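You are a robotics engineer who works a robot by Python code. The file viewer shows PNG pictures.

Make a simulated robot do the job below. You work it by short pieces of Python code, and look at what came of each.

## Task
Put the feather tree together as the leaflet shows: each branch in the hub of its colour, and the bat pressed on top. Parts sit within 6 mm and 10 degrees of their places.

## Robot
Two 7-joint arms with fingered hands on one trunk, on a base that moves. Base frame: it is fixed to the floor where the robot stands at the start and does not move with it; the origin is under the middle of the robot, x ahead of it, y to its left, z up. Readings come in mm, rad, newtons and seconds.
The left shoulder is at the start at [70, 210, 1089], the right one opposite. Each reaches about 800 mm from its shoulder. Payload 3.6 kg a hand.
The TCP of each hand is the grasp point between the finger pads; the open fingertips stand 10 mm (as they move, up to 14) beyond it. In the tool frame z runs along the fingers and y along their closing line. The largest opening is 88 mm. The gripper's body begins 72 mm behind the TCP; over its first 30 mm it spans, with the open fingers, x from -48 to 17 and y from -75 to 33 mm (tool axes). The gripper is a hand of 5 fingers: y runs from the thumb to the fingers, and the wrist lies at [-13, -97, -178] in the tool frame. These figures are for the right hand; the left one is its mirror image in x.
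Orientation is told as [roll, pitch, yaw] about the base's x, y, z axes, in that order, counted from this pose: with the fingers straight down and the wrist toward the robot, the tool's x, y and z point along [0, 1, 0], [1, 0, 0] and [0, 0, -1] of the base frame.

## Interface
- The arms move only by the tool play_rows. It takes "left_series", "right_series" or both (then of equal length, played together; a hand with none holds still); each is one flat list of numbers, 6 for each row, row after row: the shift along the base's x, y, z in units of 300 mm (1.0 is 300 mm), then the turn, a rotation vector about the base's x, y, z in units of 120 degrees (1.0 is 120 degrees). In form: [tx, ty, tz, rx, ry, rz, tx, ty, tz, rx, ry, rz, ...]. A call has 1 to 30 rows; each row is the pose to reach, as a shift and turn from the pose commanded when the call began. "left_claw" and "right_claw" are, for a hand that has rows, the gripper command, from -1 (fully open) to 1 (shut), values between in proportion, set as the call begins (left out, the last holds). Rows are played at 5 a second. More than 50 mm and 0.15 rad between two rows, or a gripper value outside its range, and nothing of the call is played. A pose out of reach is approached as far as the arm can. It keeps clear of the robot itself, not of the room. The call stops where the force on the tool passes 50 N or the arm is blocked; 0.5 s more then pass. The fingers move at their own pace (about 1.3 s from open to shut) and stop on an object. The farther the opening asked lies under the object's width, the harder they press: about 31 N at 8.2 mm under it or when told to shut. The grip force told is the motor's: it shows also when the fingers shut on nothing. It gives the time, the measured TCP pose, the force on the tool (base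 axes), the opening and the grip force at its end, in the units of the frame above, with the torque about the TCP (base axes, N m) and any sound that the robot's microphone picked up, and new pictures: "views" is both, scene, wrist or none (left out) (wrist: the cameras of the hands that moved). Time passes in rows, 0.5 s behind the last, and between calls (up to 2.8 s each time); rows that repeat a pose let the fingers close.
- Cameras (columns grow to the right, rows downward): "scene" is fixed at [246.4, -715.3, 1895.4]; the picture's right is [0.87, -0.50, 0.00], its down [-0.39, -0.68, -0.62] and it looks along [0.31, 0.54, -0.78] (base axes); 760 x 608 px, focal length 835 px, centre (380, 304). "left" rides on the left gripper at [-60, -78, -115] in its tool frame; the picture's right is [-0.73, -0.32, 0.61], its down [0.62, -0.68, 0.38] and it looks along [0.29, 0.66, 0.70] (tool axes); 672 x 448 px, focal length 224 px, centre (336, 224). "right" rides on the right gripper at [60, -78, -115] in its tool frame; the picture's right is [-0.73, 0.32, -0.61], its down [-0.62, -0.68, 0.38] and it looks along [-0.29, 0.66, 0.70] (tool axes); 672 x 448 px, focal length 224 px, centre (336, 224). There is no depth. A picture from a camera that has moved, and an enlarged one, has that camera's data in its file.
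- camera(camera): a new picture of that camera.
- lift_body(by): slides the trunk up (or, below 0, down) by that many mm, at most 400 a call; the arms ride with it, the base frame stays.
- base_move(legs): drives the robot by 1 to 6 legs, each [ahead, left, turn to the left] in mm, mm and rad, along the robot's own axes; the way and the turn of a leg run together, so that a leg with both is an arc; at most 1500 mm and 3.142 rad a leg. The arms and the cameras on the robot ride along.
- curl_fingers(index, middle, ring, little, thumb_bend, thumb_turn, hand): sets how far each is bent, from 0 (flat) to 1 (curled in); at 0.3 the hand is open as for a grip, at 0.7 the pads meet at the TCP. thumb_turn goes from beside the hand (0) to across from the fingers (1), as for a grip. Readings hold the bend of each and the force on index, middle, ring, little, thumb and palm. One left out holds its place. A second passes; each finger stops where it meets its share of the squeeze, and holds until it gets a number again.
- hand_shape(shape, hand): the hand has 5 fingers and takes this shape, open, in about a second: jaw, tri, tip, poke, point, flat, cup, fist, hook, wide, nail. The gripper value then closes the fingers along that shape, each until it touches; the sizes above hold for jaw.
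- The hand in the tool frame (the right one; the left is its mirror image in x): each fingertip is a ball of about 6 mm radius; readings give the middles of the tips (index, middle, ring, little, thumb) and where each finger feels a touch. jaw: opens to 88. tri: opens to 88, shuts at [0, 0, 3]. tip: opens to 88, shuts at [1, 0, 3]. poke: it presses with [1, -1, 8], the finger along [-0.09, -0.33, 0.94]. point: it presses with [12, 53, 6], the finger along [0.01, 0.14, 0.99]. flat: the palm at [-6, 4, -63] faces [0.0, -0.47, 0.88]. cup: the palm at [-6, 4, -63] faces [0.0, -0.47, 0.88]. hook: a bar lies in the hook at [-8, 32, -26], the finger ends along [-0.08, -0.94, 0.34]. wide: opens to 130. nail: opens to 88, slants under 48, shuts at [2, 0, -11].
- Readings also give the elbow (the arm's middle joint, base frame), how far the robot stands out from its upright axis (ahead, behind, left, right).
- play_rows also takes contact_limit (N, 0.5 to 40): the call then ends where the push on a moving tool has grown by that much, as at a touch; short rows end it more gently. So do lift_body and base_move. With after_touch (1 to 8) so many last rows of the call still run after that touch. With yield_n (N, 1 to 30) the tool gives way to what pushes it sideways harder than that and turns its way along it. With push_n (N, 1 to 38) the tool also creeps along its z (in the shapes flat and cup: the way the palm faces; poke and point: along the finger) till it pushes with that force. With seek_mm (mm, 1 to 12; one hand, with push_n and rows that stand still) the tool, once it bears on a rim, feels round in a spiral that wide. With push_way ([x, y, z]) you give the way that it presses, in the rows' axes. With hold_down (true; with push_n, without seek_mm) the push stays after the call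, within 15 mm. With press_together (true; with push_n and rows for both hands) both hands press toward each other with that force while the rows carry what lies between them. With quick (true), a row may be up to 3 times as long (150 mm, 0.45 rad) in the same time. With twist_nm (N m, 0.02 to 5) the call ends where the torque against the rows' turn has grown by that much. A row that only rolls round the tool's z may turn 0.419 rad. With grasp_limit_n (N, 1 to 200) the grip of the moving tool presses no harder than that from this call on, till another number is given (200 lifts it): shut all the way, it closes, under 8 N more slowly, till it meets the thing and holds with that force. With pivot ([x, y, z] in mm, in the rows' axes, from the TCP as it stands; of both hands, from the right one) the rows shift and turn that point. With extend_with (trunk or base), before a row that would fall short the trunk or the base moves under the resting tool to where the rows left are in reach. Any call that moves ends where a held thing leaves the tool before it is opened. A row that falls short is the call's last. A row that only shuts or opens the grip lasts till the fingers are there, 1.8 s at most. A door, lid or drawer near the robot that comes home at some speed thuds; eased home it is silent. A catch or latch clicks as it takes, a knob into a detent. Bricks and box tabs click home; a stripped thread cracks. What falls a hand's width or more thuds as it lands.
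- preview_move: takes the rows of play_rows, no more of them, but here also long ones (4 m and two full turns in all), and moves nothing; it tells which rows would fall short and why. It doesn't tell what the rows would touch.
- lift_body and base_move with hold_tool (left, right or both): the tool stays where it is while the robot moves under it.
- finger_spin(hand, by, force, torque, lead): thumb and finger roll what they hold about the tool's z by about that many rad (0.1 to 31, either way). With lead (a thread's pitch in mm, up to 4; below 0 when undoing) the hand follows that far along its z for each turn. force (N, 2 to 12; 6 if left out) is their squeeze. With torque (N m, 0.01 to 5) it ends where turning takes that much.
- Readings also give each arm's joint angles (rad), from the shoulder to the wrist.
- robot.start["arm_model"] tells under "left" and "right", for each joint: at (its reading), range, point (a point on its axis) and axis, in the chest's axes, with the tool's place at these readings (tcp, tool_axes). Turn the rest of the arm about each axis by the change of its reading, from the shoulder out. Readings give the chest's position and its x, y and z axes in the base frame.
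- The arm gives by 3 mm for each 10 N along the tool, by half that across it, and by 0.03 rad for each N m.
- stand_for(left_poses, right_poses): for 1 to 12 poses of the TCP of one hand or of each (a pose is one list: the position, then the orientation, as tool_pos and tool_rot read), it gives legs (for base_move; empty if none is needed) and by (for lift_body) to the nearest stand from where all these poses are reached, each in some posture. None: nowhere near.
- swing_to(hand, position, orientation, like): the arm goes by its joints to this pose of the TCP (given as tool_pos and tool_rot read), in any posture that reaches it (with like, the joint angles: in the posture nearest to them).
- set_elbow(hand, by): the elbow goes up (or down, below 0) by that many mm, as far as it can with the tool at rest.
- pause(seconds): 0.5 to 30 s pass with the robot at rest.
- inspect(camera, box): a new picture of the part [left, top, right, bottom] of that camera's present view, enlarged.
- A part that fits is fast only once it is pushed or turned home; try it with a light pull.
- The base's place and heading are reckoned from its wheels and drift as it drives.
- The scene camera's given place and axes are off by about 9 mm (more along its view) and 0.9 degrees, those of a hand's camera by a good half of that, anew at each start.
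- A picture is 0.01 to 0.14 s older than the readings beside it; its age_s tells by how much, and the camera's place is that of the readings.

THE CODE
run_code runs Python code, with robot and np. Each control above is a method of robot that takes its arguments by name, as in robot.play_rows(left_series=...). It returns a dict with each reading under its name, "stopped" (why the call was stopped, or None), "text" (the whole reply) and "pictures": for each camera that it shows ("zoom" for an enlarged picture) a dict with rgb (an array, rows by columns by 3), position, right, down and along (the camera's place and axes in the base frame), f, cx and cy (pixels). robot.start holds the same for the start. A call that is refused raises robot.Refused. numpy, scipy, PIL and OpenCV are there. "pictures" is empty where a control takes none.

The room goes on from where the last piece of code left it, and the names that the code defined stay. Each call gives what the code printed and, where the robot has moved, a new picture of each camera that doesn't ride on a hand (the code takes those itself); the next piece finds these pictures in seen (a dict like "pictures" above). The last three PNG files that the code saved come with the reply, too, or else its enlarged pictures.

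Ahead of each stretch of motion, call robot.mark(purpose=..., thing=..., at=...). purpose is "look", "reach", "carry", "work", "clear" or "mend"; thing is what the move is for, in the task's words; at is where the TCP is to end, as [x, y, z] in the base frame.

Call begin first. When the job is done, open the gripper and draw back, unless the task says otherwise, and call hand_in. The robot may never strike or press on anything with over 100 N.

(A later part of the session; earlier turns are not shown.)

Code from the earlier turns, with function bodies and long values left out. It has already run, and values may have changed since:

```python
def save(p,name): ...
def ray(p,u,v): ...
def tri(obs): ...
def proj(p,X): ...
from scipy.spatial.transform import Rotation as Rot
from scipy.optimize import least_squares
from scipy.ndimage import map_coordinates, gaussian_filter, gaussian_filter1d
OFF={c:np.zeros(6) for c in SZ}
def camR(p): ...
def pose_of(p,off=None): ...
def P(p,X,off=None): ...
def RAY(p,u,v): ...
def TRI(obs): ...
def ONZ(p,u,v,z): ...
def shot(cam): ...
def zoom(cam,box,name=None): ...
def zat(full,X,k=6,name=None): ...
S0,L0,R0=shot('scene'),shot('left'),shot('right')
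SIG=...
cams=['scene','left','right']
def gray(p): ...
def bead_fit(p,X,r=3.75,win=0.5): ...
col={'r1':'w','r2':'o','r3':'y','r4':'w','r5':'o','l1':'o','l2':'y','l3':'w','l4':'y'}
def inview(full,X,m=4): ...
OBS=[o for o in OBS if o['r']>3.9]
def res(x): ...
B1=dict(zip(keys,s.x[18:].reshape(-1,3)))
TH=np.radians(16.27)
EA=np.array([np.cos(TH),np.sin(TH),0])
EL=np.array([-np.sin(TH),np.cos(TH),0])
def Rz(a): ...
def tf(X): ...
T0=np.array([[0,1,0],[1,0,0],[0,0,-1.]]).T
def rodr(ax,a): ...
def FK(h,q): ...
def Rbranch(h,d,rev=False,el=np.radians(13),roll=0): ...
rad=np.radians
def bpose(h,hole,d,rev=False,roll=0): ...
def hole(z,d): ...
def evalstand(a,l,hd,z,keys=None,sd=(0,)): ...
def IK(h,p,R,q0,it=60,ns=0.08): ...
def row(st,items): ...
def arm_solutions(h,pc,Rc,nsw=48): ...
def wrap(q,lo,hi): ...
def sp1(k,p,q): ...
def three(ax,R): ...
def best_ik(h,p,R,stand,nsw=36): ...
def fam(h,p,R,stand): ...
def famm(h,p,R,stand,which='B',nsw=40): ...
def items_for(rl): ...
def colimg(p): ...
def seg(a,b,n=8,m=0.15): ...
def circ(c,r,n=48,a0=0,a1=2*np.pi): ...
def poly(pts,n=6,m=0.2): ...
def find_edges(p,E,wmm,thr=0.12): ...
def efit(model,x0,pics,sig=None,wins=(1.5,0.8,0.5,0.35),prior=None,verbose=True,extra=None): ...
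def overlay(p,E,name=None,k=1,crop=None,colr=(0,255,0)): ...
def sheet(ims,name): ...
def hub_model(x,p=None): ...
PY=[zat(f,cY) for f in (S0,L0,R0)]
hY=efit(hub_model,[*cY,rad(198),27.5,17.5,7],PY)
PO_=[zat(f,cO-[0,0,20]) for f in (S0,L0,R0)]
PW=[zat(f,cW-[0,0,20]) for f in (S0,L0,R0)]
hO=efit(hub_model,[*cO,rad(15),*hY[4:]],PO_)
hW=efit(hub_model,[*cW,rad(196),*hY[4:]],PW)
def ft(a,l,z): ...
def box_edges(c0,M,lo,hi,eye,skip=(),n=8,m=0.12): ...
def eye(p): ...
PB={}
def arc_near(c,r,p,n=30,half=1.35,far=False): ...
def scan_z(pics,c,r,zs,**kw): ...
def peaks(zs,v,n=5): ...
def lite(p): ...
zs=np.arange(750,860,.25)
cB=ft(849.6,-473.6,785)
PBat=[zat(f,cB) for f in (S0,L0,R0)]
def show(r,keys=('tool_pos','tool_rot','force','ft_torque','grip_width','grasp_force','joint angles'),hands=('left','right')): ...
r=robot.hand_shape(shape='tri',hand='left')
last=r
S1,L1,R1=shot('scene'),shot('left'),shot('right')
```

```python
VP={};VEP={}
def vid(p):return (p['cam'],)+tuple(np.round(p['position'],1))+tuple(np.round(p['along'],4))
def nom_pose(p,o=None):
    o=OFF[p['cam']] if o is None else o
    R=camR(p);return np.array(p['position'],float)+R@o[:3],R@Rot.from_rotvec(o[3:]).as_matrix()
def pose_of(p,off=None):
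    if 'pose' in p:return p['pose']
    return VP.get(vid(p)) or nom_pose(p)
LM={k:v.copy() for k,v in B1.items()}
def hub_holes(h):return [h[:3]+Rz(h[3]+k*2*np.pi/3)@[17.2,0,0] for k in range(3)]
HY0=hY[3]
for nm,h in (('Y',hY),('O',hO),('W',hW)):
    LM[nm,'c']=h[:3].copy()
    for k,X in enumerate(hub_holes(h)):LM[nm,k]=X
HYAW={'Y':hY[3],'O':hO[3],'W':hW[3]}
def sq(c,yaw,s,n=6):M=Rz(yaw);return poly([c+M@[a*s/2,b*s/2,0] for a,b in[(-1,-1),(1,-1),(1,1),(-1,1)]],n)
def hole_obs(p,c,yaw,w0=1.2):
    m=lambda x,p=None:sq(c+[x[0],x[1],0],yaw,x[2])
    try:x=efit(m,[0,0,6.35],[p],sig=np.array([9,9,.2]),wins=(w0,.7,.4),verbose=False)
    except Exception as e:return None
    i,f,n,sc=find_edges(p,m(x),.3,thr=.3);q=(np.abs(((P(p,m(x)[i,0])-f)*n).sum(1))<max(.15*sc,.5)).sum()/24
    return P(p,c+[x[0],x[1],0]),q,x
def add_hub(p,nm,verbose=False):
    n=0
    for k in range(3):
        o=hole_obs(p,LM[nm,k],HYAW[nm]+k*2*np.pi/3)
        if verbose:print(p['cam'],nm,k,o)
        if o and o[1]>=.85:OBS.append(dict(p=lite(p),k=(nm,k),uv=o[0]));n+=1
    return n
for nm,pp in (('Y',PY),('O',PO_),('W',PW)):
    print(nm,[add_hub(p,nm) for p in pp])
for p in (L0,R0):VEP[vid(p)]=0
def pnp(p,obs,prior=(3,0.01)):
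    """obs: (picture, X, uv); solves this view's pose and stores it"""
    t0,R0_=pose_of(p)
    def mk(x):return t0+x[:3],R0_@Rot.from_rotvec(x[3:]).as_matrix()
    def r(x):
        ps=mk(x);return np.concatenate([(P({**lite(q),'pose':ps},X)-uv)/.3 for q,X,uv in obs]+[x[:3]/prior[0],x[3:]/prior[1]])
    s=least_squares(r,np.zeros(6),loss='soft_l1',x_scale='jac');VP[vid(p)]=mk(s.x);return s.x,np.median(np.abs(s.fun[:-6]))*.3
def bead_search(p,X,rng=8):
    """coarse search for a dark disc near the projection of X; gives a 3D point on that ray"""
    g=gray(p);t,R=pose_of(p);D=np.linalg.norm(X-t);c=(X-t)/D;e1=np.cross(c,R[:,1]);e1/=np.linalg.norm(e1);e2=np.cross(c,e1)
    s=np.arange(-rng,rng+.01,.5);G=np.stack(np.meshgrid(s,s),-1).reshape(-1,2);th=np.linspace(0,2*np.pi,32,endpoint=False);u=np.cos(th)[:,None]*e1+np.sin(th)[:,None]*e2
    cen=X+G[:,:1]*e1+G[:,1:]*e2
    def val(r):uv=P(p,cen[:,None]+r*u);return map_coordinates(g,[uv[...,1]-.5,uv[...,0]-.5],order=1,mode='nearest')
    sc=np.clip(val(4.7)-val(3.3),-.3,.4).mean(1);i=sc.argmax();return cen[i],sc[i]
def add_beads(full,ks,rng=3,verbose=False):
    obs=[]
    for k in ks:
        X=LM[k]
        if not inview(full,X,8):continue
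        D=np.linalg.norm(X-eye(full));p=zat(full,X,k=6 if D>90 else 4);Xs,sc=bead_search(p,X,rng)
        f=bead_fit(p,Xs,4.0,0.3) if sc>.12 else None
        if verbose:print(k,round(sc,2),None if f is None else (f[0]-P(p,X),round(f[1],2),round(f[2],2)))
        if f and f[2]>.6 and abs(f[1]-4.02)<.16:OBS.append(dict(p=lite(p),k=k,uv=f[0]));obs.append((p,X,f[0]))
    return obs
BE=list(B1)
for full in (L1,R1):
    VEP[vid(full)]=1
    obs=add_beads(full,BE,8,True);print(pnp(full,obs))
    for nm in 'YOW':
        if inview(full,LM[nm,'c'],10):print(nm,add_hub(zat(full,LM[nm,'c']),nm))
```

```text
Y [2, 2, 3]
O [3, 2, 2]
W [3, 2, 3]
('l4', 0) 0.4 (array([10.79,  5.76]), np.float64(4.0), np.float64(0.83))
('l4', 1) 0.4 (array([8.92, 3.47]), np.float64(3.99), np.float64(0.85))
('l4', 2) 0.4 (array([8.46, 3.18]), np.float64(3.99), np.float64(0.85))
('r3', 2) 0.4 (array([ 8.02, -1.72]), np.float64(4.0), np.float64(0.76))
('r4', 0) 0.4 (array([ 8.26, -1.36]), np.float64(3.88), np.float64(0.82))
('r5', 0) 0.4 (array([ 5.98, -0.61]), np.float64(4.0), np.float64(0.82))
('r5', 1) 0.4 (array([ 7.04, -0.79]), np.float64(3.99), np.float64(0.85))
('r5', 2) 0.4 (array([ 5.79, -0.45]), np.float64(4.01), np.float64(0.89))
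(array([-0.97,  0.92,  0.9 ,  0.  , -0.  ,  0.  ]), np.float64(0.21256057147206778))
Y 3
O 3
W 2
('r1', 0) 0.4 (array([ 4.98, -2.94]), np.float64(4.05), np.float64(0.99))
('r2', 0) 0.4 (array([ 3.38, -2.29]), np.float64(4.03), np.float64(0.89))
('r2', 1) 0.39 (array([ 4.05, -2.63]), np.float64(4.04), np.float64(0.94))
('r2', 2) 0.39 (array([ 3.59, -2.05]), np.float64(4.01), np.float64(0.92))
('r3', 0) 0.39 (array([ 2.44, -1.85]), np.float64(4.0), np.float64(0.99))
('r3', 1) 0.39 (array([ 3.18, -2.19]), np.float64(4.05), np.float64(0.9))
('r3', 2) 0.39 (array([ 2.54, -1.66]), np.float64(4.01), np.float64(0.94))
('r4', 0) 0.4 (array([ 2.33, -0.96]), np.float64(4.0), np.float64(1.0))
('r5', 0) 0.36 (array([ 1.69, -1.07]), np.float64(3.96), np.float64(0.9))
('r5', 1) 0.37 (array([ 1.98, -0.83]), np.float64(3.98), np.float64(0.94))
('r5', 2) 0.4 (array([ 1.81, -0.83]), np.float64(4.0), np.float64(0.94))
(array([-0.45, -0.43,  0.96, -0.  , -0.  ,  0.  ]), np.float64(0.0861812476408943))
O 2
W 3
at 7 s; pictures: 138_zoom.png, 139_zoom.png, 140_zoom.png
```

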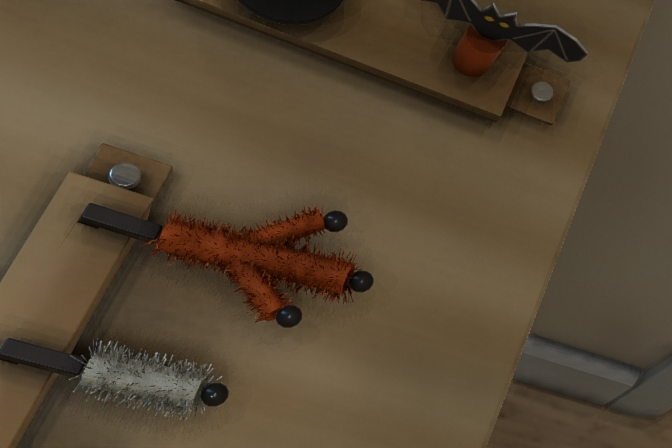

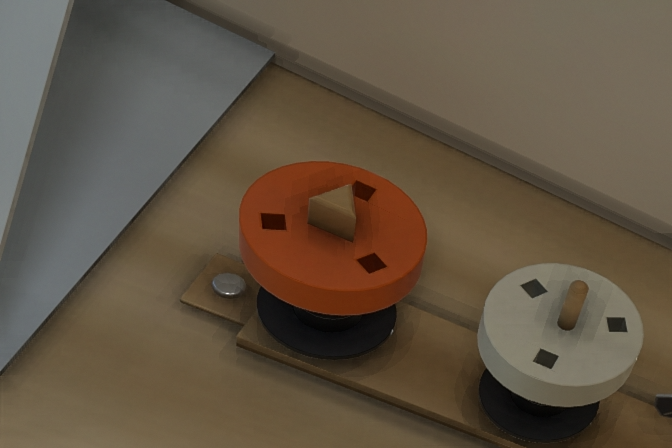

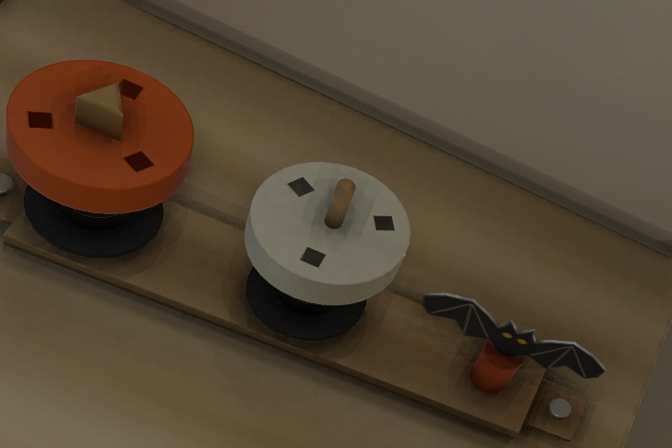

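```python
from scipy.sparse import lil_matrix
EP0=np.zeros(3);DV={}
SV=np.array([.45,.45,.45,.0011,.0011,.0011])
def BA(verbose=True):
    global EP0
    vs={}
    for o in OBS:vs.setdefault(vid(o['p']),o['p'])
    vk=list(vs);vi={k:i for i,k in enumerate(vk)};lk=sorted({o['k'] for o in OBS},key=str);li={k:i for i,k in enumerate(lk)}
    nv,nl=len(vk),len(lk)
    T=np.array([vs[k]['position'] for k in vk],float);Rn=np.array([camR(vs[k]) for k in vk]);ci=np.array([cams.index(k[0]) for k in vk])
    e0=np.array([VEP.get(k,1)==0 and k[0]!='scene' for k in vk]);sv=np.array([SV*(1e-3 if k[0]=='scene' else 1) for k in vk])
    ov=np.array([vi[vid(o['p'])] for o in OBS]);ol=np.array([li[o['k']] for o in OBS])
    f=np.array([o['p']['f'] for o in OBS]);uv=np.array([(o['uv']-[o['p']['cx'],o['p']['cy']]) for o in OBS])
    grp=[[li[k] for k in lk if k[0] in col and col[k[0]]==c and k[1] in j] for c in 'woy' for j in ([0],[1,2])]
    grp+=[[li[k] for k in lk if k[0] in('O','W')],[li[k] for k in lk if k[0]=='Y']];grp=[g for g in grp if len(g)>1]
    Xp=np.array([LM[k] for k in lk])
    def poses(x):
        o=x[:18].reshape(3,6)[ci];ep=x[18:21];dv=x[21:21+6*nv].reshape(nv,6)*sv
        t=T+np.einsum('nij,nj->ni',Rn,o[:,:3])+dv[:,:3];R=Rot.from_rotvec(dv[:,3:]).as_matrix()@Rn@Rot.from_rotvec(o[:,3:]).as_matrix()
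        M=Rz(ep[2]);t[e0]=t[e0]@M.T+[ep[0],ep[1],0];R[e0]=M@R[e0];return t,R
    def r(x):
        t,R=poses(x);X=x[21+6*nv:].reshape(nl,3);d=np.einsum('ni,nij->nj',X[ol]-t[ov],R[ov])
        sg=np.hypot(.15,.04*f/d[:,2]);e=(f[:,None]*d[:,:2]/d[:,2:]-uv)/sg[:,None]
        e=np.sign(e)*np.sqrt(2*4*(np.sqrt(1+e*e/4)-1))
        return np.concatenate([e.ravel(),x[:18]/np.concatenate([SIG[c] for c in cams]),x[18:21]/[4,4,.006],x[21:21+6*nv],(X-Xp).ravel()/30]+[(X[g,2]-X[g,2].mean())/.12 for g in grp])
    x0=np.r_[np.concatenate([OFF[c] for c in cams]),EP0,np.concatenate([DV.get(k,np.zeros(6)) for k in vk]),Xp.ravel()]
    s=least_squares(r,x0,x_scale='jac',max_nfev=30);x=s.x
    for i,c in enumerate(cams):OFF[c]=x[6*i:6*i+6].copy()
    EP0=x[18:21].copy();t,R=poses(x)
    for i,k in enumerate(vk):DV[k]=x[21+6*i:27+6*i].copy();VP[k]=(t[i],R[i])
    X=x[21+6*nv:].reshape(nl,3);sh=(X-Xp).mean(0)
    for k in LM:LM[k]=X[li[k]].copy() if k in li else LM[k]+sh
    for nm in {k[0] for k in LM if k[1]=='c'}:
        Hh=np.array([LM[nm,k] for k in range(3)]);LM[nm,'c']=Hh.mean(0);dd=Hh-Hh.mean(0)
        HYAW[nm]=HYAW[nm]+np.angle(np.sum((dd[:,0]+1j*dd[:,1])*np.exp(-1j*(HYAW[nm]+np.arange(3)*2*np.pi/3))))
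    if verbose:
        sdv=np.sqrt(np.diag(np.linalg.inv(s.jac.T@s.jac)))
        for i,c in enumerate(cams):print(c,OFF[c][:3],np.degrees(OFF[c][3:]),'+-',sdv[6*i:6*i+3],np.degrees(sdv[6*i+3:6*i+6]))
        print('ep0',EP0[:2],np.degrees(EP0[2]),'rms',np.std(s.fun[:2*len(OBS)]).round(2),'n',len(OBS),'view rms',np.std([DV[k] for k in vk if k[0]!='scene']).round(2),'landmark shift',sh,'+-',sdv[-3:])
BA()
for k in [('Y','c'),('O','c'),('W','c'),('r1',0),('r4',0),('l2',1),('l4',1),('r3',0)]:print(k,LM[k])
print({k:np.degrees(v) for k,v in HYAW.items()})
```

```text
scene [4.65 1.4  2.09] [-0.19 -0.21  0.25] +- [2.79 2.   3.26] [0.03 0.11 0.13]
left [ 1.4   0.64 -1.22] [-0.11  0.23  0.08] +- [1.96 1.99 2.66] [0.11 0.08 0.12]
right [-0.65 -1.57 -3.4 ] [-0.06 -0.12  0.21] +- [2.01 1.93 2.54] [0.11 0.09 0.12]
ep0 [ 0.71 -0.9 ] 0.09475781200056647 rms 0.42 n 101 view rms 0.54 landmark shift [-0.63 -0.09  0.79] +- [2.3  2.06 2.57]
('Y', 'c') [634.68 -55.37 857.91]
('O', 'c') [904.51 -70.52 830.66]
('W', 'c') [ 925.77 -143.25  830.66]
('r1', 0) [ 627.83 -276.51  793.53]
('r4', 0) [ 773.28 -233.95  793.57]
('l2', 1) [508.01 261.82 801.55]
('l4', 1) [614.75 293.19 801.43]
('r3', 0) [ 739.16 -297.08  805.17]
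{'Y': np.float64(198.47505311322217), 'O': np.float64(16.311826322633117), 'W': np.float64(196.29280130423717)}
at 7 s; pictures: none, as the robot has not moved
```

```python
BEADS={'w':[[59.3,0,9.75]],'o':[[85.85,0,15.6],[69.3,-19.3,13.8],[69.3,19.3,13.8]],'y':[[110.4,0,21.2],[86.9,-19.3,17.85],[86.9,19.3,17.85]]}
def upd_TH():
    global TH,EA,EL
    d=LM['r4',0]-LM['r1',0]+LM['r5',0]-LM['r2',0]+LM['l4',1]-LM['l2',1];TH=np.arctan2(d[1],d[0]);EA=np.array([np.cos(TH),np.sin(TH),0]);EL=np.array([-np.sin(TH),np.cos(TH),0])
upd_TH();print(np.degrees(TH))
def rack_frame(b):
    d=TH+(-np.pi/2 if b[0]=='r' else np.pi/2);M=Rz(d);m=np.array(BEADS[col[b]])
    return np.mean([LM[b,i] for i in range(len(m))],0)-M@m.mean(0),M
for b in col:print(b,rack_frame(b)[0],tf(rack_frame(b)[0]))
def cyl_sil(a,b,r,p,n=24):
    a=np.asarray(a);b=np.asarray(b);u=(b-a)/np.linalg.norm(b-a);e=eye(p)-a;e-=u*(e@u);D=np.linalg.norm(e);e/=D;s=np.cross(u,e);k=r/D
    return np.concatenate([seg(a+r*(k*e+sg*np.sqrt(1-k*k)*s),b+r*(k*e+sg*np.sqrt(1-k*k)*s),n,0) for sg in(1,-1)])
for b,xe,nm in (('r3',52,'z1.png'),('r2',38,'z2.png'),('r1',52,'z3.png')):
    o,M=rack_frame(b);pics=PB[b]+[zat(R1,o+M@[30,0,0])]
    m=lambda x,p:cyl_sil(o+M@[25,x[0],x[1]],o+M@[xe,x[0],x[1]+(xe-25)*.224],x[2],p)
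    x=efit(m,[0,1,6.5],pics,wins=(2,1.2,.8));print(b,x)
    sheet([overlay(p,m(x,p),crop=2.4).resize((400,400)) for p in pics],nm)
```

```text
16.330340111851765
r1 [ 611.16 -219.61  783.78] [ 524.75 -382.59  783.78]
r2 [ 659.7  -205.42  783.82] [ 575.33 -382.63  783.82]
r3 [ 708.2  -191.21  783.85] [ 625.86 -382.62  783.85]
r4 [ 756.61 -177.05  783.82] [ 676.3  -382.64  783.82]
r5 [ 805.17 -162.82  783.82] [ 726.91 -382.65  783.82]
l1 [497.73 168.2  783.81] [524.95  21.46 783.81]
l2 [550.85 183.71 783.86] [580.28  21.41 783.86]
l3 [604.16 199.34 783.8 ] [635.83  21.43 783.8 ]
l4 [657.68 215.06 783.85] [691.61  21.46 783.85]
scene 13/48 med 0.39; left 13/48 med 0.40; right 19/48 med 0.26; right 16/48 med 0.39
r3 [0.05 1.02 6.34]
scene 17/48 med 0.31; left 13/48 med 0.38; right 18/48 med 0.26; right 23/48 med 0.21
r2 [ 0.3  -0.05  6.31]
scene 13/48 med 0.47; left 14/48 med 0.48; right 8/48 med 0.44; right 19/48 med 0.31
r1 [-0.15  0.39  5.52]
at 7 s; pictures: z1.png, z2.png, z3.png
```

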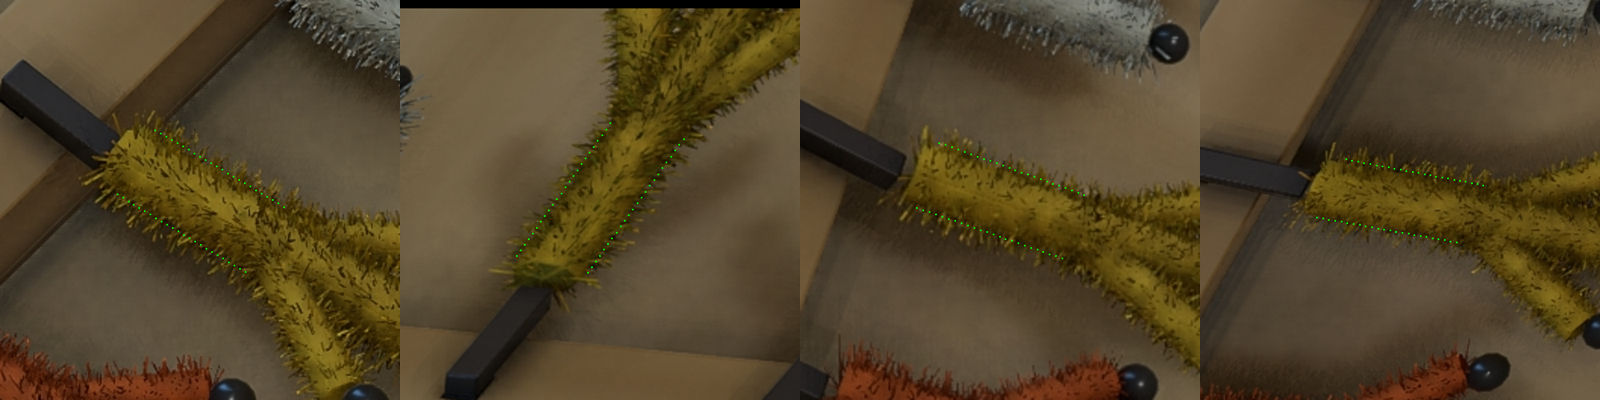

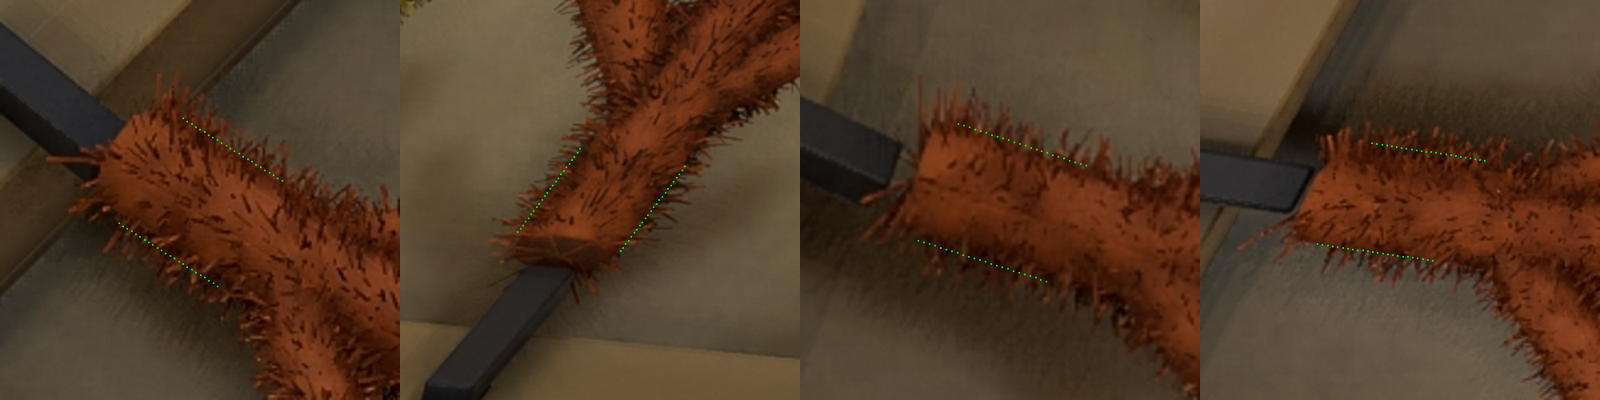

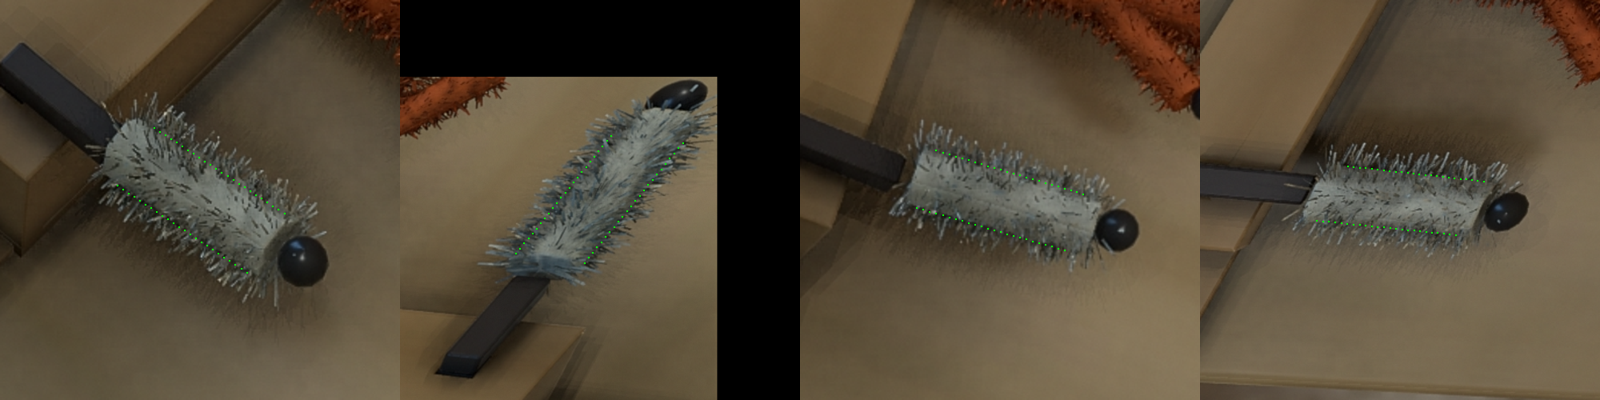

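```python
from scipy.spatial.transform import Slerp
def R_of(rpy):return Rot.from_euler('xyz',rpy).as_matrix()@T0
def rpy_of(R):return Rot.from_matrix(R@T0.T).as_euler('xyz')
def meas(r,h):return np.array(r[h+'_tool_pos'],float),R_of(r[h+'_tool_rot'])
CMD={h:meas(last,h) for h in('left','right')}
for h in CMD:CMD[h]=(CMD[h][0],T0.copy())
def rv(R):return Rot.from_matrix(R).as_rotvec()
def ex(v):return Rot.from_rotvec(v).as_matrix()
def path(start,wps,v=42,w=0.13,n=None,rnd=0.12):
    """smooth rows through the waypoints; corners rounded, eased at both ends"""
    ps=[start]+list(wps);L=[max(np.linalg.norm(b[0]-a[0])/v,np.linalg.norm(rv(b[1]@a[1].T))/w,1e-6) for a,b in zip(ps,ps[1:])]
    s=np.r_[0,np.cumsum(L)];S=np.linspace(0,s[-1],400)
    X=np.stack([np.interp(S,s,[p[0][i] for p in ps]) for i in range(3)],1)
    Q=Slerp(s,Rot.from_matrix([p[1] for p in ps]))(np.clip(S,0,s[-1])).as_quat()
    for i in range(1,len(Q)):
        if Q[i]@Q[i-1]<0:Q[i]*=-1
    Y=np.c_[X,Q]
    if len(wps)>1 and rnd:
        k=max(1,min(rnd*400/3,0.5/s[-1]*400));pad=int(4*k)+1
        Yp=np.r_[2*Y[0]-Y[pad:0:-1],Y,2*Y[-1]-Y[-2:-pad-2:-1]];Y=gaussian_filter1d(Yp,k,axis=0)[pad:-pad]
    N=n or int(np.ceil(s[-1]+1.6));N=max(N,2)
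    t=np.arange(N)+.5;sp=np.minimum(1,np.minimum(t/1.5,(N-t)/2.0));u=np.cumsum(sp)/sp.sum()
    out=[]
    for uu in u:
        y=np.array([np.interp(uu,np.linspace(0,1,400),Y[:,i]) for i in range(7)]);out.append((y[:3],Rot.from_quat(y[3:]).as_matrix()))
    out[-1]=(np.array(wps[-1][0],float),wps[-1][1]);return out
def series(h,rows):
    p0,R0_=CMD[h];return [float(x) for p,R in rows for x in np.r_[(p-p0)/300,rv(R@R0_.T)/np.radians(120)]]
def claw(w):return float(np.clip(1-2*w/88,-1,1))
def both(rows):
    n=max(len(v) for v in rows.values());return {h:v+[v[-1]]*(n-len(v)) for h,v in rows.items()}
def prev(**rows):
    rows=both(rows);r=robot.preview_move(**{h+'_series':series(h,v) for h,v in rows.items()});print(r['text']);return r
LOG=[]
def play(left=None,right=None,**kw):
    global last
    rows=both({h:v for h,v in(('left',left),('right',right)) if v})
    r=robot.play_rows(**{h+'_series':series(h,v) for h,v in rows.items()},**kw);last=r;LOG.append(r)
    for h,v in rows.items():
        CMD[h]=v[-1] if not r['stopped'] else meas(r,h)
        p,R=meas(r,h);print(h,'rows',len(v),'miss',p-v[-1][0],np.degrees(rv(R@v[-1][1].T)),'F',r[h+'_force'],'T',r[h+'_ft_torque'],'w',r[h+'_grip_width'],r[h+'_grasp_force'],'q',r[h+'_joint angles'])
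    print('t',r['clock'],'stopped',r['stopped'],'chest z',r['chest position'][2],[l for l in r['text'].split('\n') if not l.startswith(('left_','right_','clock','chest','stands','robot x','trunk'))])
    return r
EL_=np.arctan(.224)
def grasp_in_branch(h,xg,roll,ztool=2.5):
    R=Rbranch(h,0,False,EL_,rad(roll));c=np.array([xg,0,9.75+(xg-59.3)*.224-0.3]);return c-R[:,2]*ztool,R
def comp(A,B):return A[0]+A[1]@B[0],A[1]@B[1]
def inv(A):return -A[1].T@A[0],A[1].T
def up(A,d):return A[0]+np.array([0,0,d]),A[1]
def hub_frame(nm,k):return LM[nm,k]+[0,0,6],Rz(HYAW[nm]+k*2*np.pi/3)
def chest(r=None):r=r or last;return np.array(r['chest position']),np.array(r['chest axes']).T
def solB(h,A,dz=0):
    c,M=chest();s=arm_solutions(h,M.T@(A[0]-c-[0,0,dz]),M.T@A[1],180);s=[t for t in s if t[1][5]<0 and t[1][1]<1.57]
    return max(s,key=lambda t:t[0]) if s else (-1,None,None)
gR=grasp_in_branch('right',33,15);gL=grasp_in_branch('left',33,12)
for nm,h,A in [('r3','right',comp(rack_frame('r3'),gR)),('r3 up','right',up(comp(rack_frame('r3'),gR),90)),('y180','right',comp(hub_frame('Y',0),gR)),('y180 up','right',up(comp(hub_frame('Y',0),gR),30)),
   ('l2','left',comp(rack_frame('l2'),gL)),('y60','left',comp(hub_frame('Y',2),gL)),('l4','left',comp(rack_frame('l4'),gL)),('y-60','left',comp(hub_frame('Y',1),gL))]:
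    print(nm,A[0],np.degrees(rpy_of(A[1])),*solB(h,A))
hovR=up(comp(rack_frame('r3'),gR),90);qt=solB('right',hovR)[1];q0=np.array(last['right_joint angles']);c,M=chest()
for u in np.linspace(0,1,9):
    x,R,ps,_=FK('right',q0+(qt-q0)*u);print((c+M@x).round(),(c+M@ps[3]).round(),np.degrees(rpy_of(M@R)).round())
hovL=up(comp(rack_frame('l2'),gL),60)
rowsL=path(CMD['left'],[hovL]);prev(left=rowsL);
```

```text
r3 [ 717.95 -222.19  789.77] [-13.06  14.63  12.98] 0.4966967437544292 [ 1.22  0.56 -2.07  1.54  0.65 -0.9   1.21] [ 319.43 -351.7  -106.  ]
r3 up [ 717.95 -222.19  879.77] [-13.06  14.63  12.98] 0.4042790499318438 [ 1.5   0.63 -2.16  1.79  0.81 -0.99  1.22] [ 327.34 -371.69  -34.23]
y180 [587.81 -71.69 869.8 ] [-13.06  14.63 -74.88] 0.1503138652705296 [ 1.65 -0.09 -2.41  1.68  1.73 -1.15  2.85] [ 371.7  -161.72    4.29]
y180 up [587.81 -71.69 899.8 ] [-13.06  14.63 -74.88] 0.1583016938226498 [ 1.75 -0.09 -2.39  1.75  1.79 -1.14  2.84] [ 369.85 -161.78   34.25]
l2 [542.22 215.01 789.81] [12.9  11.71 18.99] 0.19917346405595904 [-0.4  -0.19  0.16  2.07 -0.35 -1.21  0.04] [ -24.05  155.85 -288.96]
y60 [645.09  -6.85 869.88] [12.9  11.71 -8.86] 0.25071177930146393 [ 1.55  0.18 -2.3   1.88  0.81 -1.16  1.81] [372.46 245.41 -25.13]
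l4 [649.05 246.36 789.79] [12.9  11.71 18.99] 0.3655000528312282 [ 1.25  0.86 -2.2   1.77  0.53 -1.04  1.76] [270.06 426.91 -84.1 ]
y-60 [671.51 -88.67 869.88] [  12.9    11.71 -128.86] 0.6468766919992628 [ 1.3   0.28 -1.92  1.49  1.7  -0.75 -1.26] [356.53 269.59 -88.39]
[ 725. -326. 1235.] [ 386. -497. 1458.] [ 0. -0.  0.]
[ 714. -426. 1203.] [ 342. -535. 1413.] [  5.   0. -14.]
[ 696. -475. 1138.] [ 320. -559. 1353.] [ 11.   4. -23.]
[ 688. -467. 1059.] [ 325. -567. 1290.] [ 16.  11. -26.]
[ 690. -413.  988.] [ 355. -561. 1235.] [ 18.  17. -22.]
[ 695. -336.  936.] [ 404. -540. 1200.] [ 18.  20. -14.]
[ 696. -265.  902.] [ 462. -508. 1189.] [13. 20. -5.]
[ 699. -223.  883.] [ 518. -468. 1205.] [ 3. 18.  5.]
[ 718. -222.  880.] [ 562. -422. 1244.] [-13.  15.  13.]
every row is in reach
left fingertips at the last pose, as now bent (base frame): [[588.0, 225.0, 838.0], [585.0, 238.0, 839.0], [540.0, 227.0, 897.0], [539.0, 235.0, 904.0], [495.0, 200.0, 860.0]]
at 7 s; pictures: scene
```

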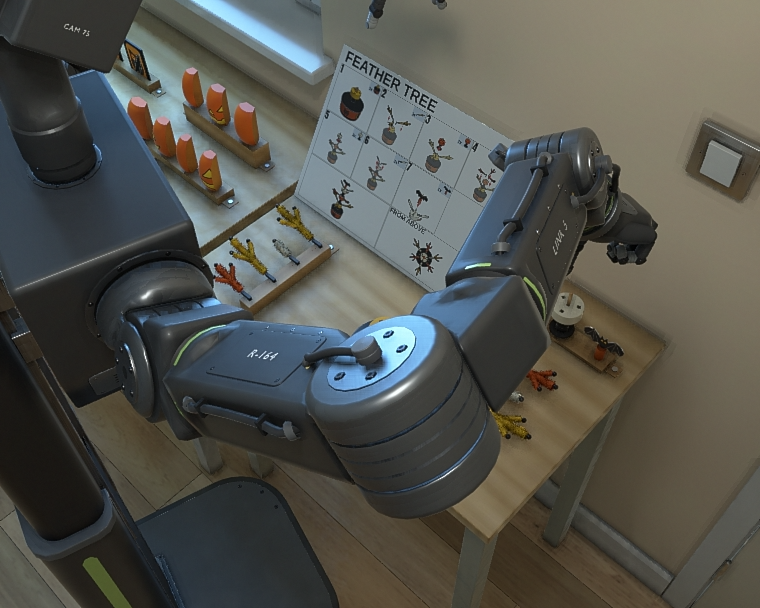

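```python
robot.mark(purpose='reach',thing='yellow branch',at=[float(x) for x in comp(rack_frame('r3'),gR)[0]])
r=robot.swing_to(hand='right',position=[float(x) for x in hovR[0]],orientation=[float(x) for x in rpy_of(hovR[1])],like=[float(x) for x in qt]);last=r
show(r);CMD['right']=hovR;print(meas(r,'right')[0]-hovR[0],np.degrees(rv(meas(r,'right')[1]@hovR[1].T)))
R2=shot('right');save(R2,'z1.png');L2=shot('left');save(L2,'z2.png')
```

```text
t 11.4 stopped: None | chest [236.8, -49.6, 1276.3] [228.0, -46.9, 0.003]
  left tool_pos [751.6, 98.1, 1284.8]; tool_rot [0.001, 0.002, 0.0]; force [-0.3, 0.5, -0.2]; ft_torque [-0.01, -0.03, 0.0]; grip_width 86.3; grasp_force 0.1; joint angles [2.178, 0.778, -1.714, 1.885, 1.491, -1.417, 1.115]
  right tool_pos [718.0, -223.1, 879.3]; tool_rot [-0.227, 0.254, 0.226]; force [0.7, -0.7, -0.5]; ft_torque [0.02, 0.01, 0.0]; grip_width 86.2; grasp_force 0.0; joint angles [1.503, 0.644, -2.155, 1.813, 0.806, -1.002, 1.225]
[ 0.05 -0.91 -0.47] [ 0.06 -0.06 -0.04]
at 11 s; pictures: scene, z1.png, z2.png
```

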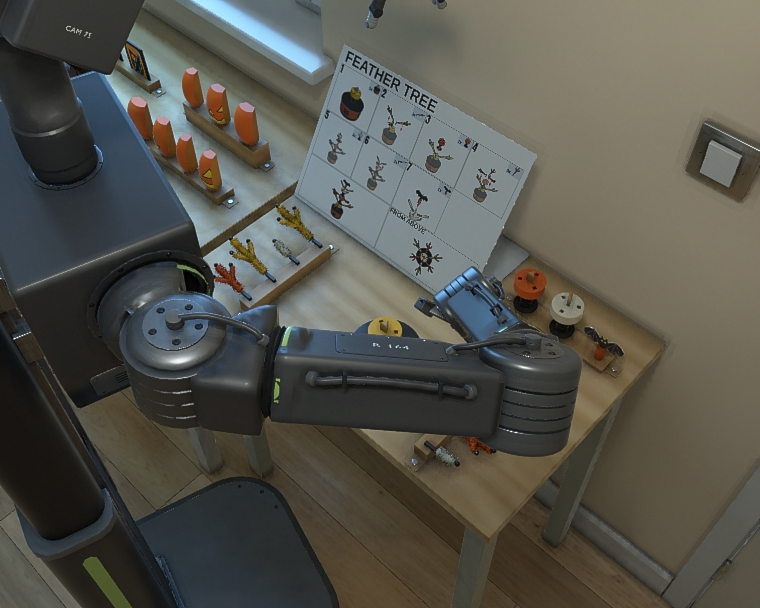

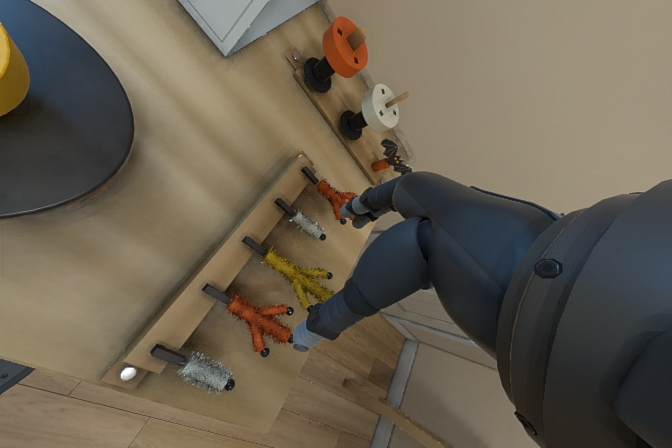

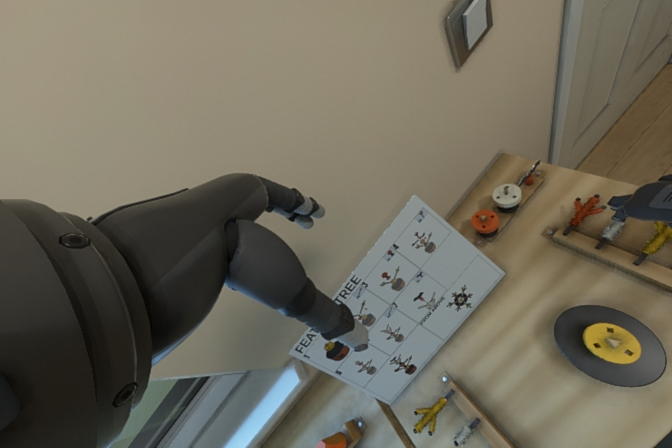

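```python
def add_view(full,ks,hubs,rng=4,verbose=False,ba=True):
    obs=add_beads(full,ks,rng,verbose)
    if len(obs)>=2:print('pnp',len(obs),pnp(full,obs,(2,.004)))
    for nm in hubs:
        if inview(full,LM[nm,'c'],10):
            D=np.linalg.norm(LM[nm,'c']-eye(full));print(nm,add_hub(zat(full,LM[nm,'c'],k=min(6,D/40)),nm))
    if ba:BA()
add_view(R2,[k for k in BE if k[0][0]=='r' and k not in[('r3',0),('r5',0),('r5',2)]],'OW',verbose=True)
upd_TH()
for b,nm in(('r1','z1.png'),('r2','z2.png'),('r3','z3.png')):
    o,M=rack_frame(b);p=zat(R2,o+M@[12,0,-2]);PB[b].append(p)
    overlay(p,box_edges(o,M,[-2.75,-2.75,-5.5],[21,2.75,0],eye(p)),nm,k=1.6)
```

```text
('r1', 0) 0.39 (array([-1.04,  3.2 ]), np.float64(4.02), np.float64(0.71))
('r2', 0) 0.22 (array([2.63, 1.52]), np.float64(4.05), np.float64(0.58))
('r2', 1) 0.39 (array([0.6, 1.5]), np.float64(4.04), np.float64(0.82))
('r2', 2) 0.4 (array([ 1.55, -0.07]), np.float64(4.09), np.float64(0.81))
('r3', 1) 0.24 (array([-0.1 ,  2.63]), np.float64(3.59), np.float64(0.67))
('r3', 2) 0.36 (array([ 3.51, -1.48]), np.float64(4.03), np.float64(0.82))
('r4', 0) 0.4 (array([ 3.2 , -3.15]), np.float64(3.97), np.float64(0.69))
('r5', 1) 0.4 (array([ 3.42, -3.46]), np.float64(4.09), np.float64(0.92))
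pnp 6 (array([ 0.5 , -0.79, -1.51, -0.  , -0.  , -0.  ]), np.float64(0.12073335975418331))
O 2
W 3
scene [5.31 1.04 5.35] [-0.18 -0.26  0.18] +- [2.46 1.66 2.11] [0.03 0.09 0.11]
left [ 1.31  1.37 -0.38] [-0.17  0.2   0.03] +- [1.85 1.67 2.11] [0.09 0.08 0.11]
right [-1.69 -2.29 -2.5 ] [-0.01 -0.19  0.16] +- [1.34 1.39 2.37] [0.1  0.06 0.11]
ep0 [ 0.76 -0.94] 0.08688272609101108 rms 0.42 n 112 view rms 0.6 landmark shift [-0.15  1.17  0.15] +- [2.04 1.65 1.98]
at 11 s; pictures: z1.png, z2.png, z3.png
```

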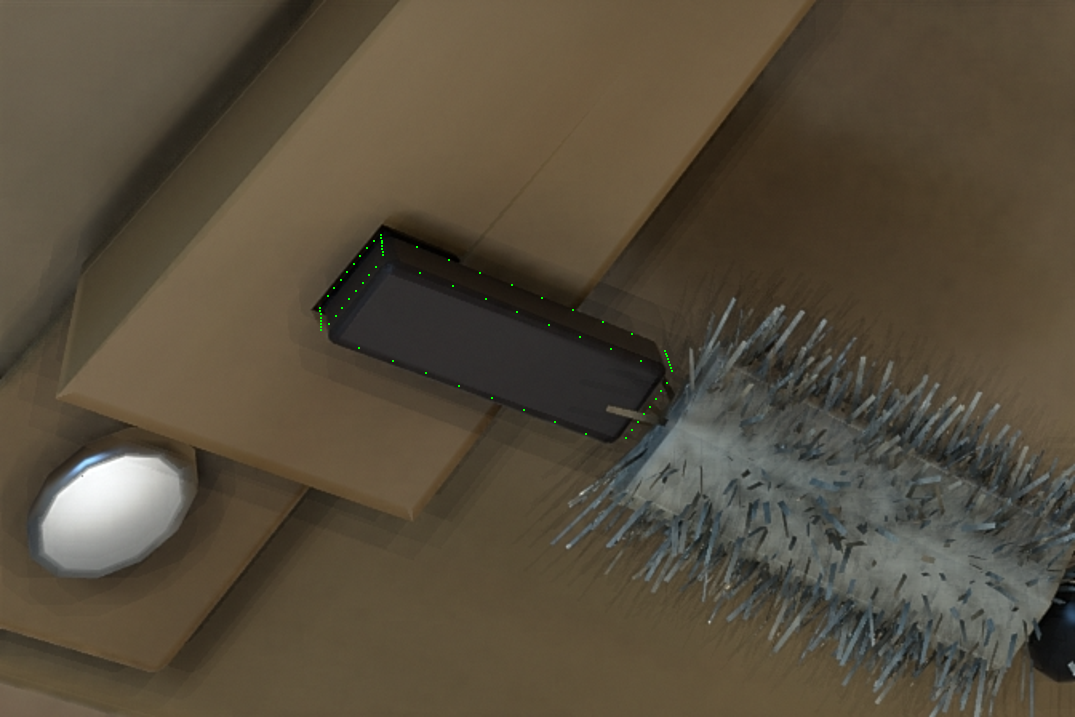

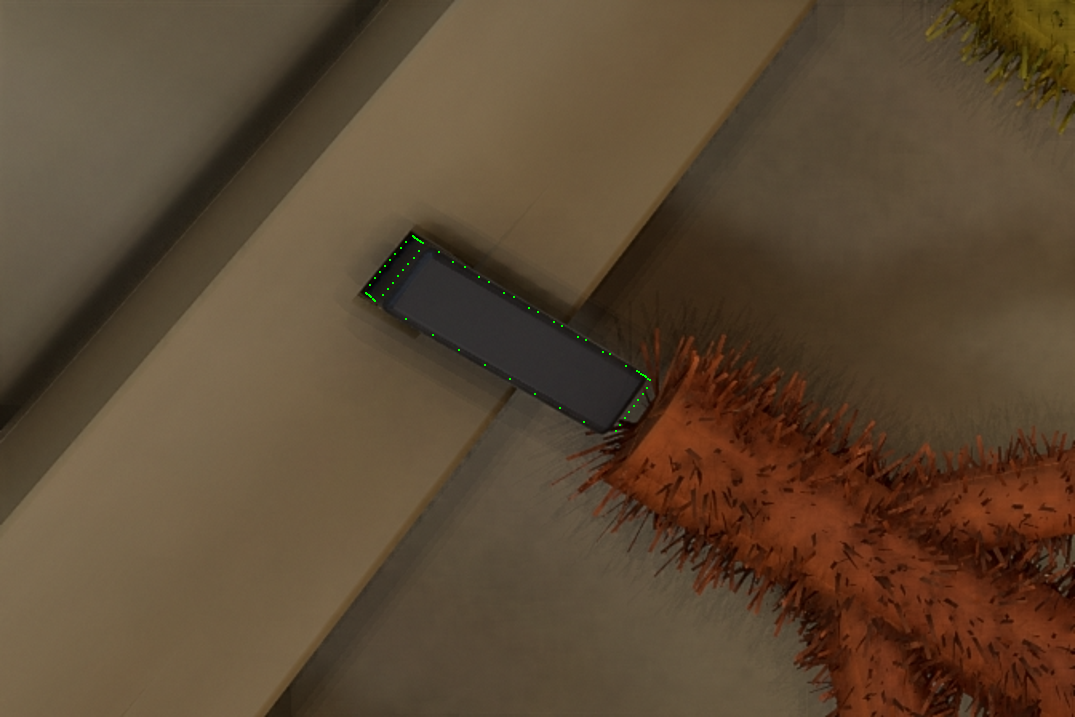

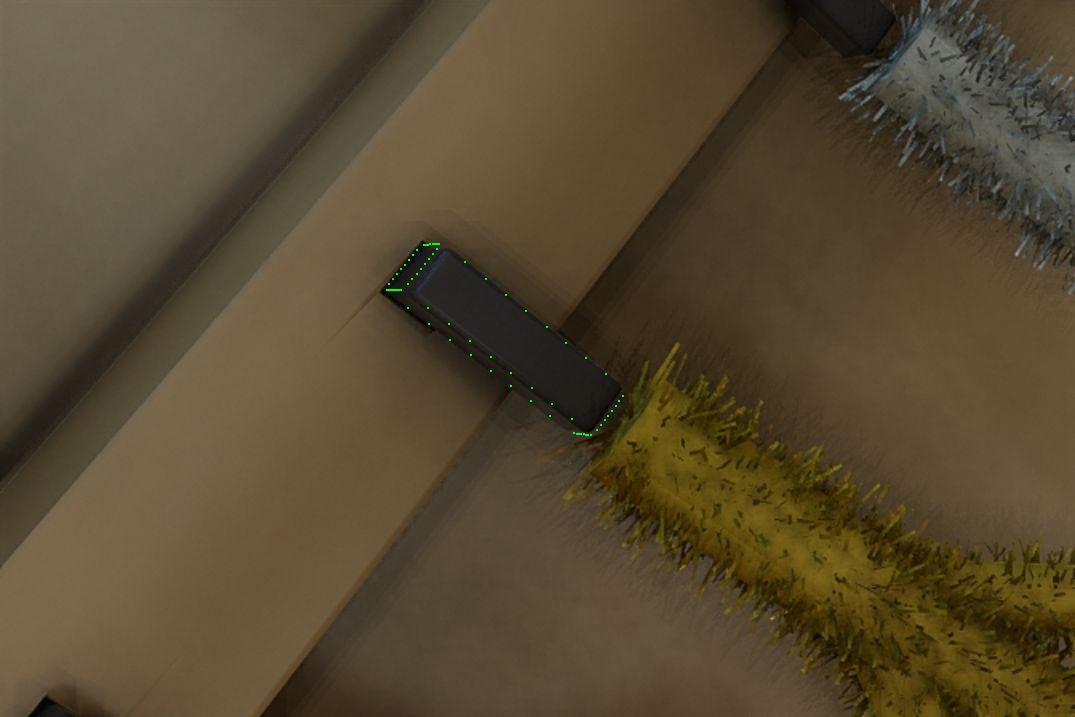

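```python
from scipy.spatial import ConvexHull
from matplotlib.path import Path as MPath
```

```text
Traceback (most recent call last):
  File "code33", line 3, in <module>
    from matplotlib.path import Path as MPath
ModuleNotFoundError: No module named 'matplotlib'
at 11 s; pictures: none, as the robot has not moved
```

```python
from scipy.spatial import ConvexHull
def cbox(lo,hi,c):
    lo=np.array(lo,float);hi=np.array(hi,float);V=[]
    for s in np.ndindex(2,2,2):
        s=np.array(s);k=np.where(s,hi,lo);inn=np.where(s,-c,c)
        for ax in range(3):
            d=inn.copy().astype(float);d[ax]=0;V.append(k+d)
    return np.array(V)
def inside(hull,uv,m=0):return (uv@hull.equations[:,:2].T+hull.equations[:,2]).max(1)<m
def sil_prep(parts,x,p,occ=(),step=0.8,keep=None):
    """parts(x): list of world vertex arrays of convex pieces; gives a function x -> outline points (n x 2 x 3), normals outward"""
    V=parts(x);H=[ConvexHull(P(p,v)) for v in V];Ho=[ConvexHull(P(p,v)) for v in occ];S=[]
    t,R=pose_of(p);sc=p['f']/((V[0].mean(0)-t)@R[:,2])
    for i,(v,h) in enumerate(zip(V,H)):
        vs=h.vertices
        for a,b in zip(vs,np.roll(vs,-1)):
            L=np.linalg.norm(h.points[a]-h.points[b])/sc
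            if L<1.3:continue
            for u in np.linspace(.5/L,1-.5/L,max(2,int(L/step))):
                X=v[a]+(v[b]-v[a])*u;uv=P(p,X)[None]
                if any(inside(g,uv,.35*sc)[0] for j,g in enumerate(H) if j!=i) or any(inside(g,uv,0)[0] for g in Ho):continue
                if keep is None or keep(X):S.append((i,b,a,1-u))
    S=np.array(S).reshape(-1,4);I=S[:,:3].astype(int);U=S[:,3:];offs=np.r_[0,np.cumsum([len(v) for v in V])]
    def f(x):
        W=np.concatenate(parts(x));A=W[offs[I[:,0]]+I[:,1]];B=W[offs[I[:,0]]+I[:,2]]
        return np.stack([A+(B-A)*U,(B-A)/np.linalg.norm(B-A,axis=1)[:,None]],1)
    return f
def find_dark(p,E,wmm,thr=0.1):
    c=colimg(p);uv=P(p,E[:,0]);tg=P(p,E[:,0]+0.2*E[:,1])-uv;tg/=np.linalg.norm(tg,axis=1)[:,None]+1e-9;n=np.c_[-tg[:,1],tg[:,0]]
    t,R=pose_of(p);sc=p['f']/np.median((E[:,0]-t)@R[:,2]);w=max(2.0,wmm*sc);s=np.arange(-np.ceil(w)-1.5,np.ceil(w)+1.6,0.5);I=0
    for o in (-1.5,0,1.5):
        q=uv[:,None]+s[None,:,None]*n[:,None]+o*tg[:,None]
        I=I+sum(wt*map_coordinates(c[i],[q[...,1]-.5,q[...,0]-.5],order=1,mode='nearest') for i,wt in enumerate((.6,.4,0)) if wt)/3
    G=np.gradient(gaussian_filter1d(I,1.2,axis=1),0.5,axis=1);Gw=G*np.exp(-0.5*(s/(w*1.5))**2);j=Gw[:,2:-2].argmax(1)+2;ii=np.arange(len(j))
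    for _ in range(2):j=np.clip(j+np.stack([G[ii,j-1],G[ii,j],G[ii,j+1]],1).argmax(1)-1,1,len(s)-2)
    y0,y1,y2=G[ii,j-1],G[ii,j],G[ii,j+1];dj=np.clip(.5*(y0-y2)/np.minimum(y0-2*y1+y2,-1e-9),-.5,.5)
    H,W=c.shape[1:];ok=(y1>thr)&(y1>=y0)&(y1>=y2)&(uv[:,0]>w+2)&(uv[:,0]<W-w-2)&(uv[:,1]>w+2)&(uv[:,1]<H-w-2)
    return np.where(ok)[0],(uv+n*(s[j]+dj*.5)[:,None])[ok],n[ok],sc
def efit2(prep,x0,pics,sig=None,wins=(1.5,.8,.5,.35),prior=None,verbose=True,extra=None,finder=find_dark,cov=False):
    x=np.array(x0,float);xp=np.array(x0 if prior is None else prior,float)
    for w in wins:
        fs=[prep(x,p) for p in pics];M=[finder(p,f(x),w) for p,f in zip(pics,fs)]
        def r(x):
            out=[(((P(p,g(x)[i,0])-f)*n).sum(1)/sc)/0.1 for p,g,(i,f,n,sc) in zip(pics,fs,M)]
            out=[np.sign(e)*np.sqrt(np.log1p((e/fsc)**2))*fsc*.5 for e in out]
            if sig is not None:out.append((x-xp)/sig)
            if extra is not None:out.append(extra(x))
            return np.concatenate(out)
        fsc=max(1,w*2.5);s=least_squares(r,x,x_scale='jac');x=s.x
    info=[]
    for p,g,(i,f,n,sc) in zip(pics,fs,M):
        e=((P(p,g(x)[i,0])-f)*n).sum(1)/sc;info.append(f"{p['cam']} {int((np.abs(e)<.2).sum())}/{len(g(x))} med {np.median(np.abs(e)) if len(e) else -1:.2f}")
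    if verbose:print('; '.join(info))
    return (x,np.sqrt(np.diag(np.linalg.pinv(s.jac.T@s.jac)))) if cov else x
def tinsel(F_,r=8.5,x0=20.5,x1=60):
    th=np.linspace(0,2*np.pi,12,endpoint=False);V=np.array([[x,r*np.cos(t),1.5+(x-23)*.224+r*np.sin(t)] for x in(x0,x1) for t in th]);return F_[0]+V@F_[1].T
pics=[];
for b in ('r1','r2','r3','l2'):
    for p in PB[b]:p['b']=b;pics.append(p)
def barprep(x,p):
    o,M=rack_frame(p['b']);M2=M@rodr([0,1,0],-x[6])
    parts=lambda x:[o+cbox([x[0],x[1]-x[2]/2,x[3]],[x[4],x[1]+x[2]/2,x[5]],.45)@(M@rodr([0,1,0],-x[6])).T]
    return sil_prep(parts,x,p,occ=[tinsel((o,M),r=6.5,x0=22),o+cbox([-3.6,-3.6,-6.1],[3.6,3.6,-5.9],.01)@M.T])
x=efit2(barprep,[-2.5,0,5.5,-5.3,20.3,0,0],pics,wins=(1,.6,.4,.3));print(x,np.degrees(x[6]));BARX=x
sheet([overlay(p,barprep(x,p)(x),crop=1.6) for p in PB['r1'][1:]],'z1.png');sheet([overlay(p,barprep(x,p)(x),crop=1.6) for p in [PB['r3'][0],PB['r3'][3],PB['l2'][0]]],'z2.png')
```

```text
scene 47/50 med 0.02; left 41/57 med 0.05; right 55/60 med 0.06; right 50/52 med 0.13; scene 48/51 med 0.01; left 53/56 med 0.03; right 56/60 med 0.02; right 44/44 med 0.06; scene 51/51 med 0.04; left 56/57 med 0.03; right 59/59 med 0.03; right 43/49 med 0.05; scene 47/47 med 0.03; left 56/56 med 0.04
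[-2.37 -0.02  5.87 -5.09 20.59  0.74 -0.02] -1.1416567267139008
at 11 s; pictures: z1.png, z2.png
```

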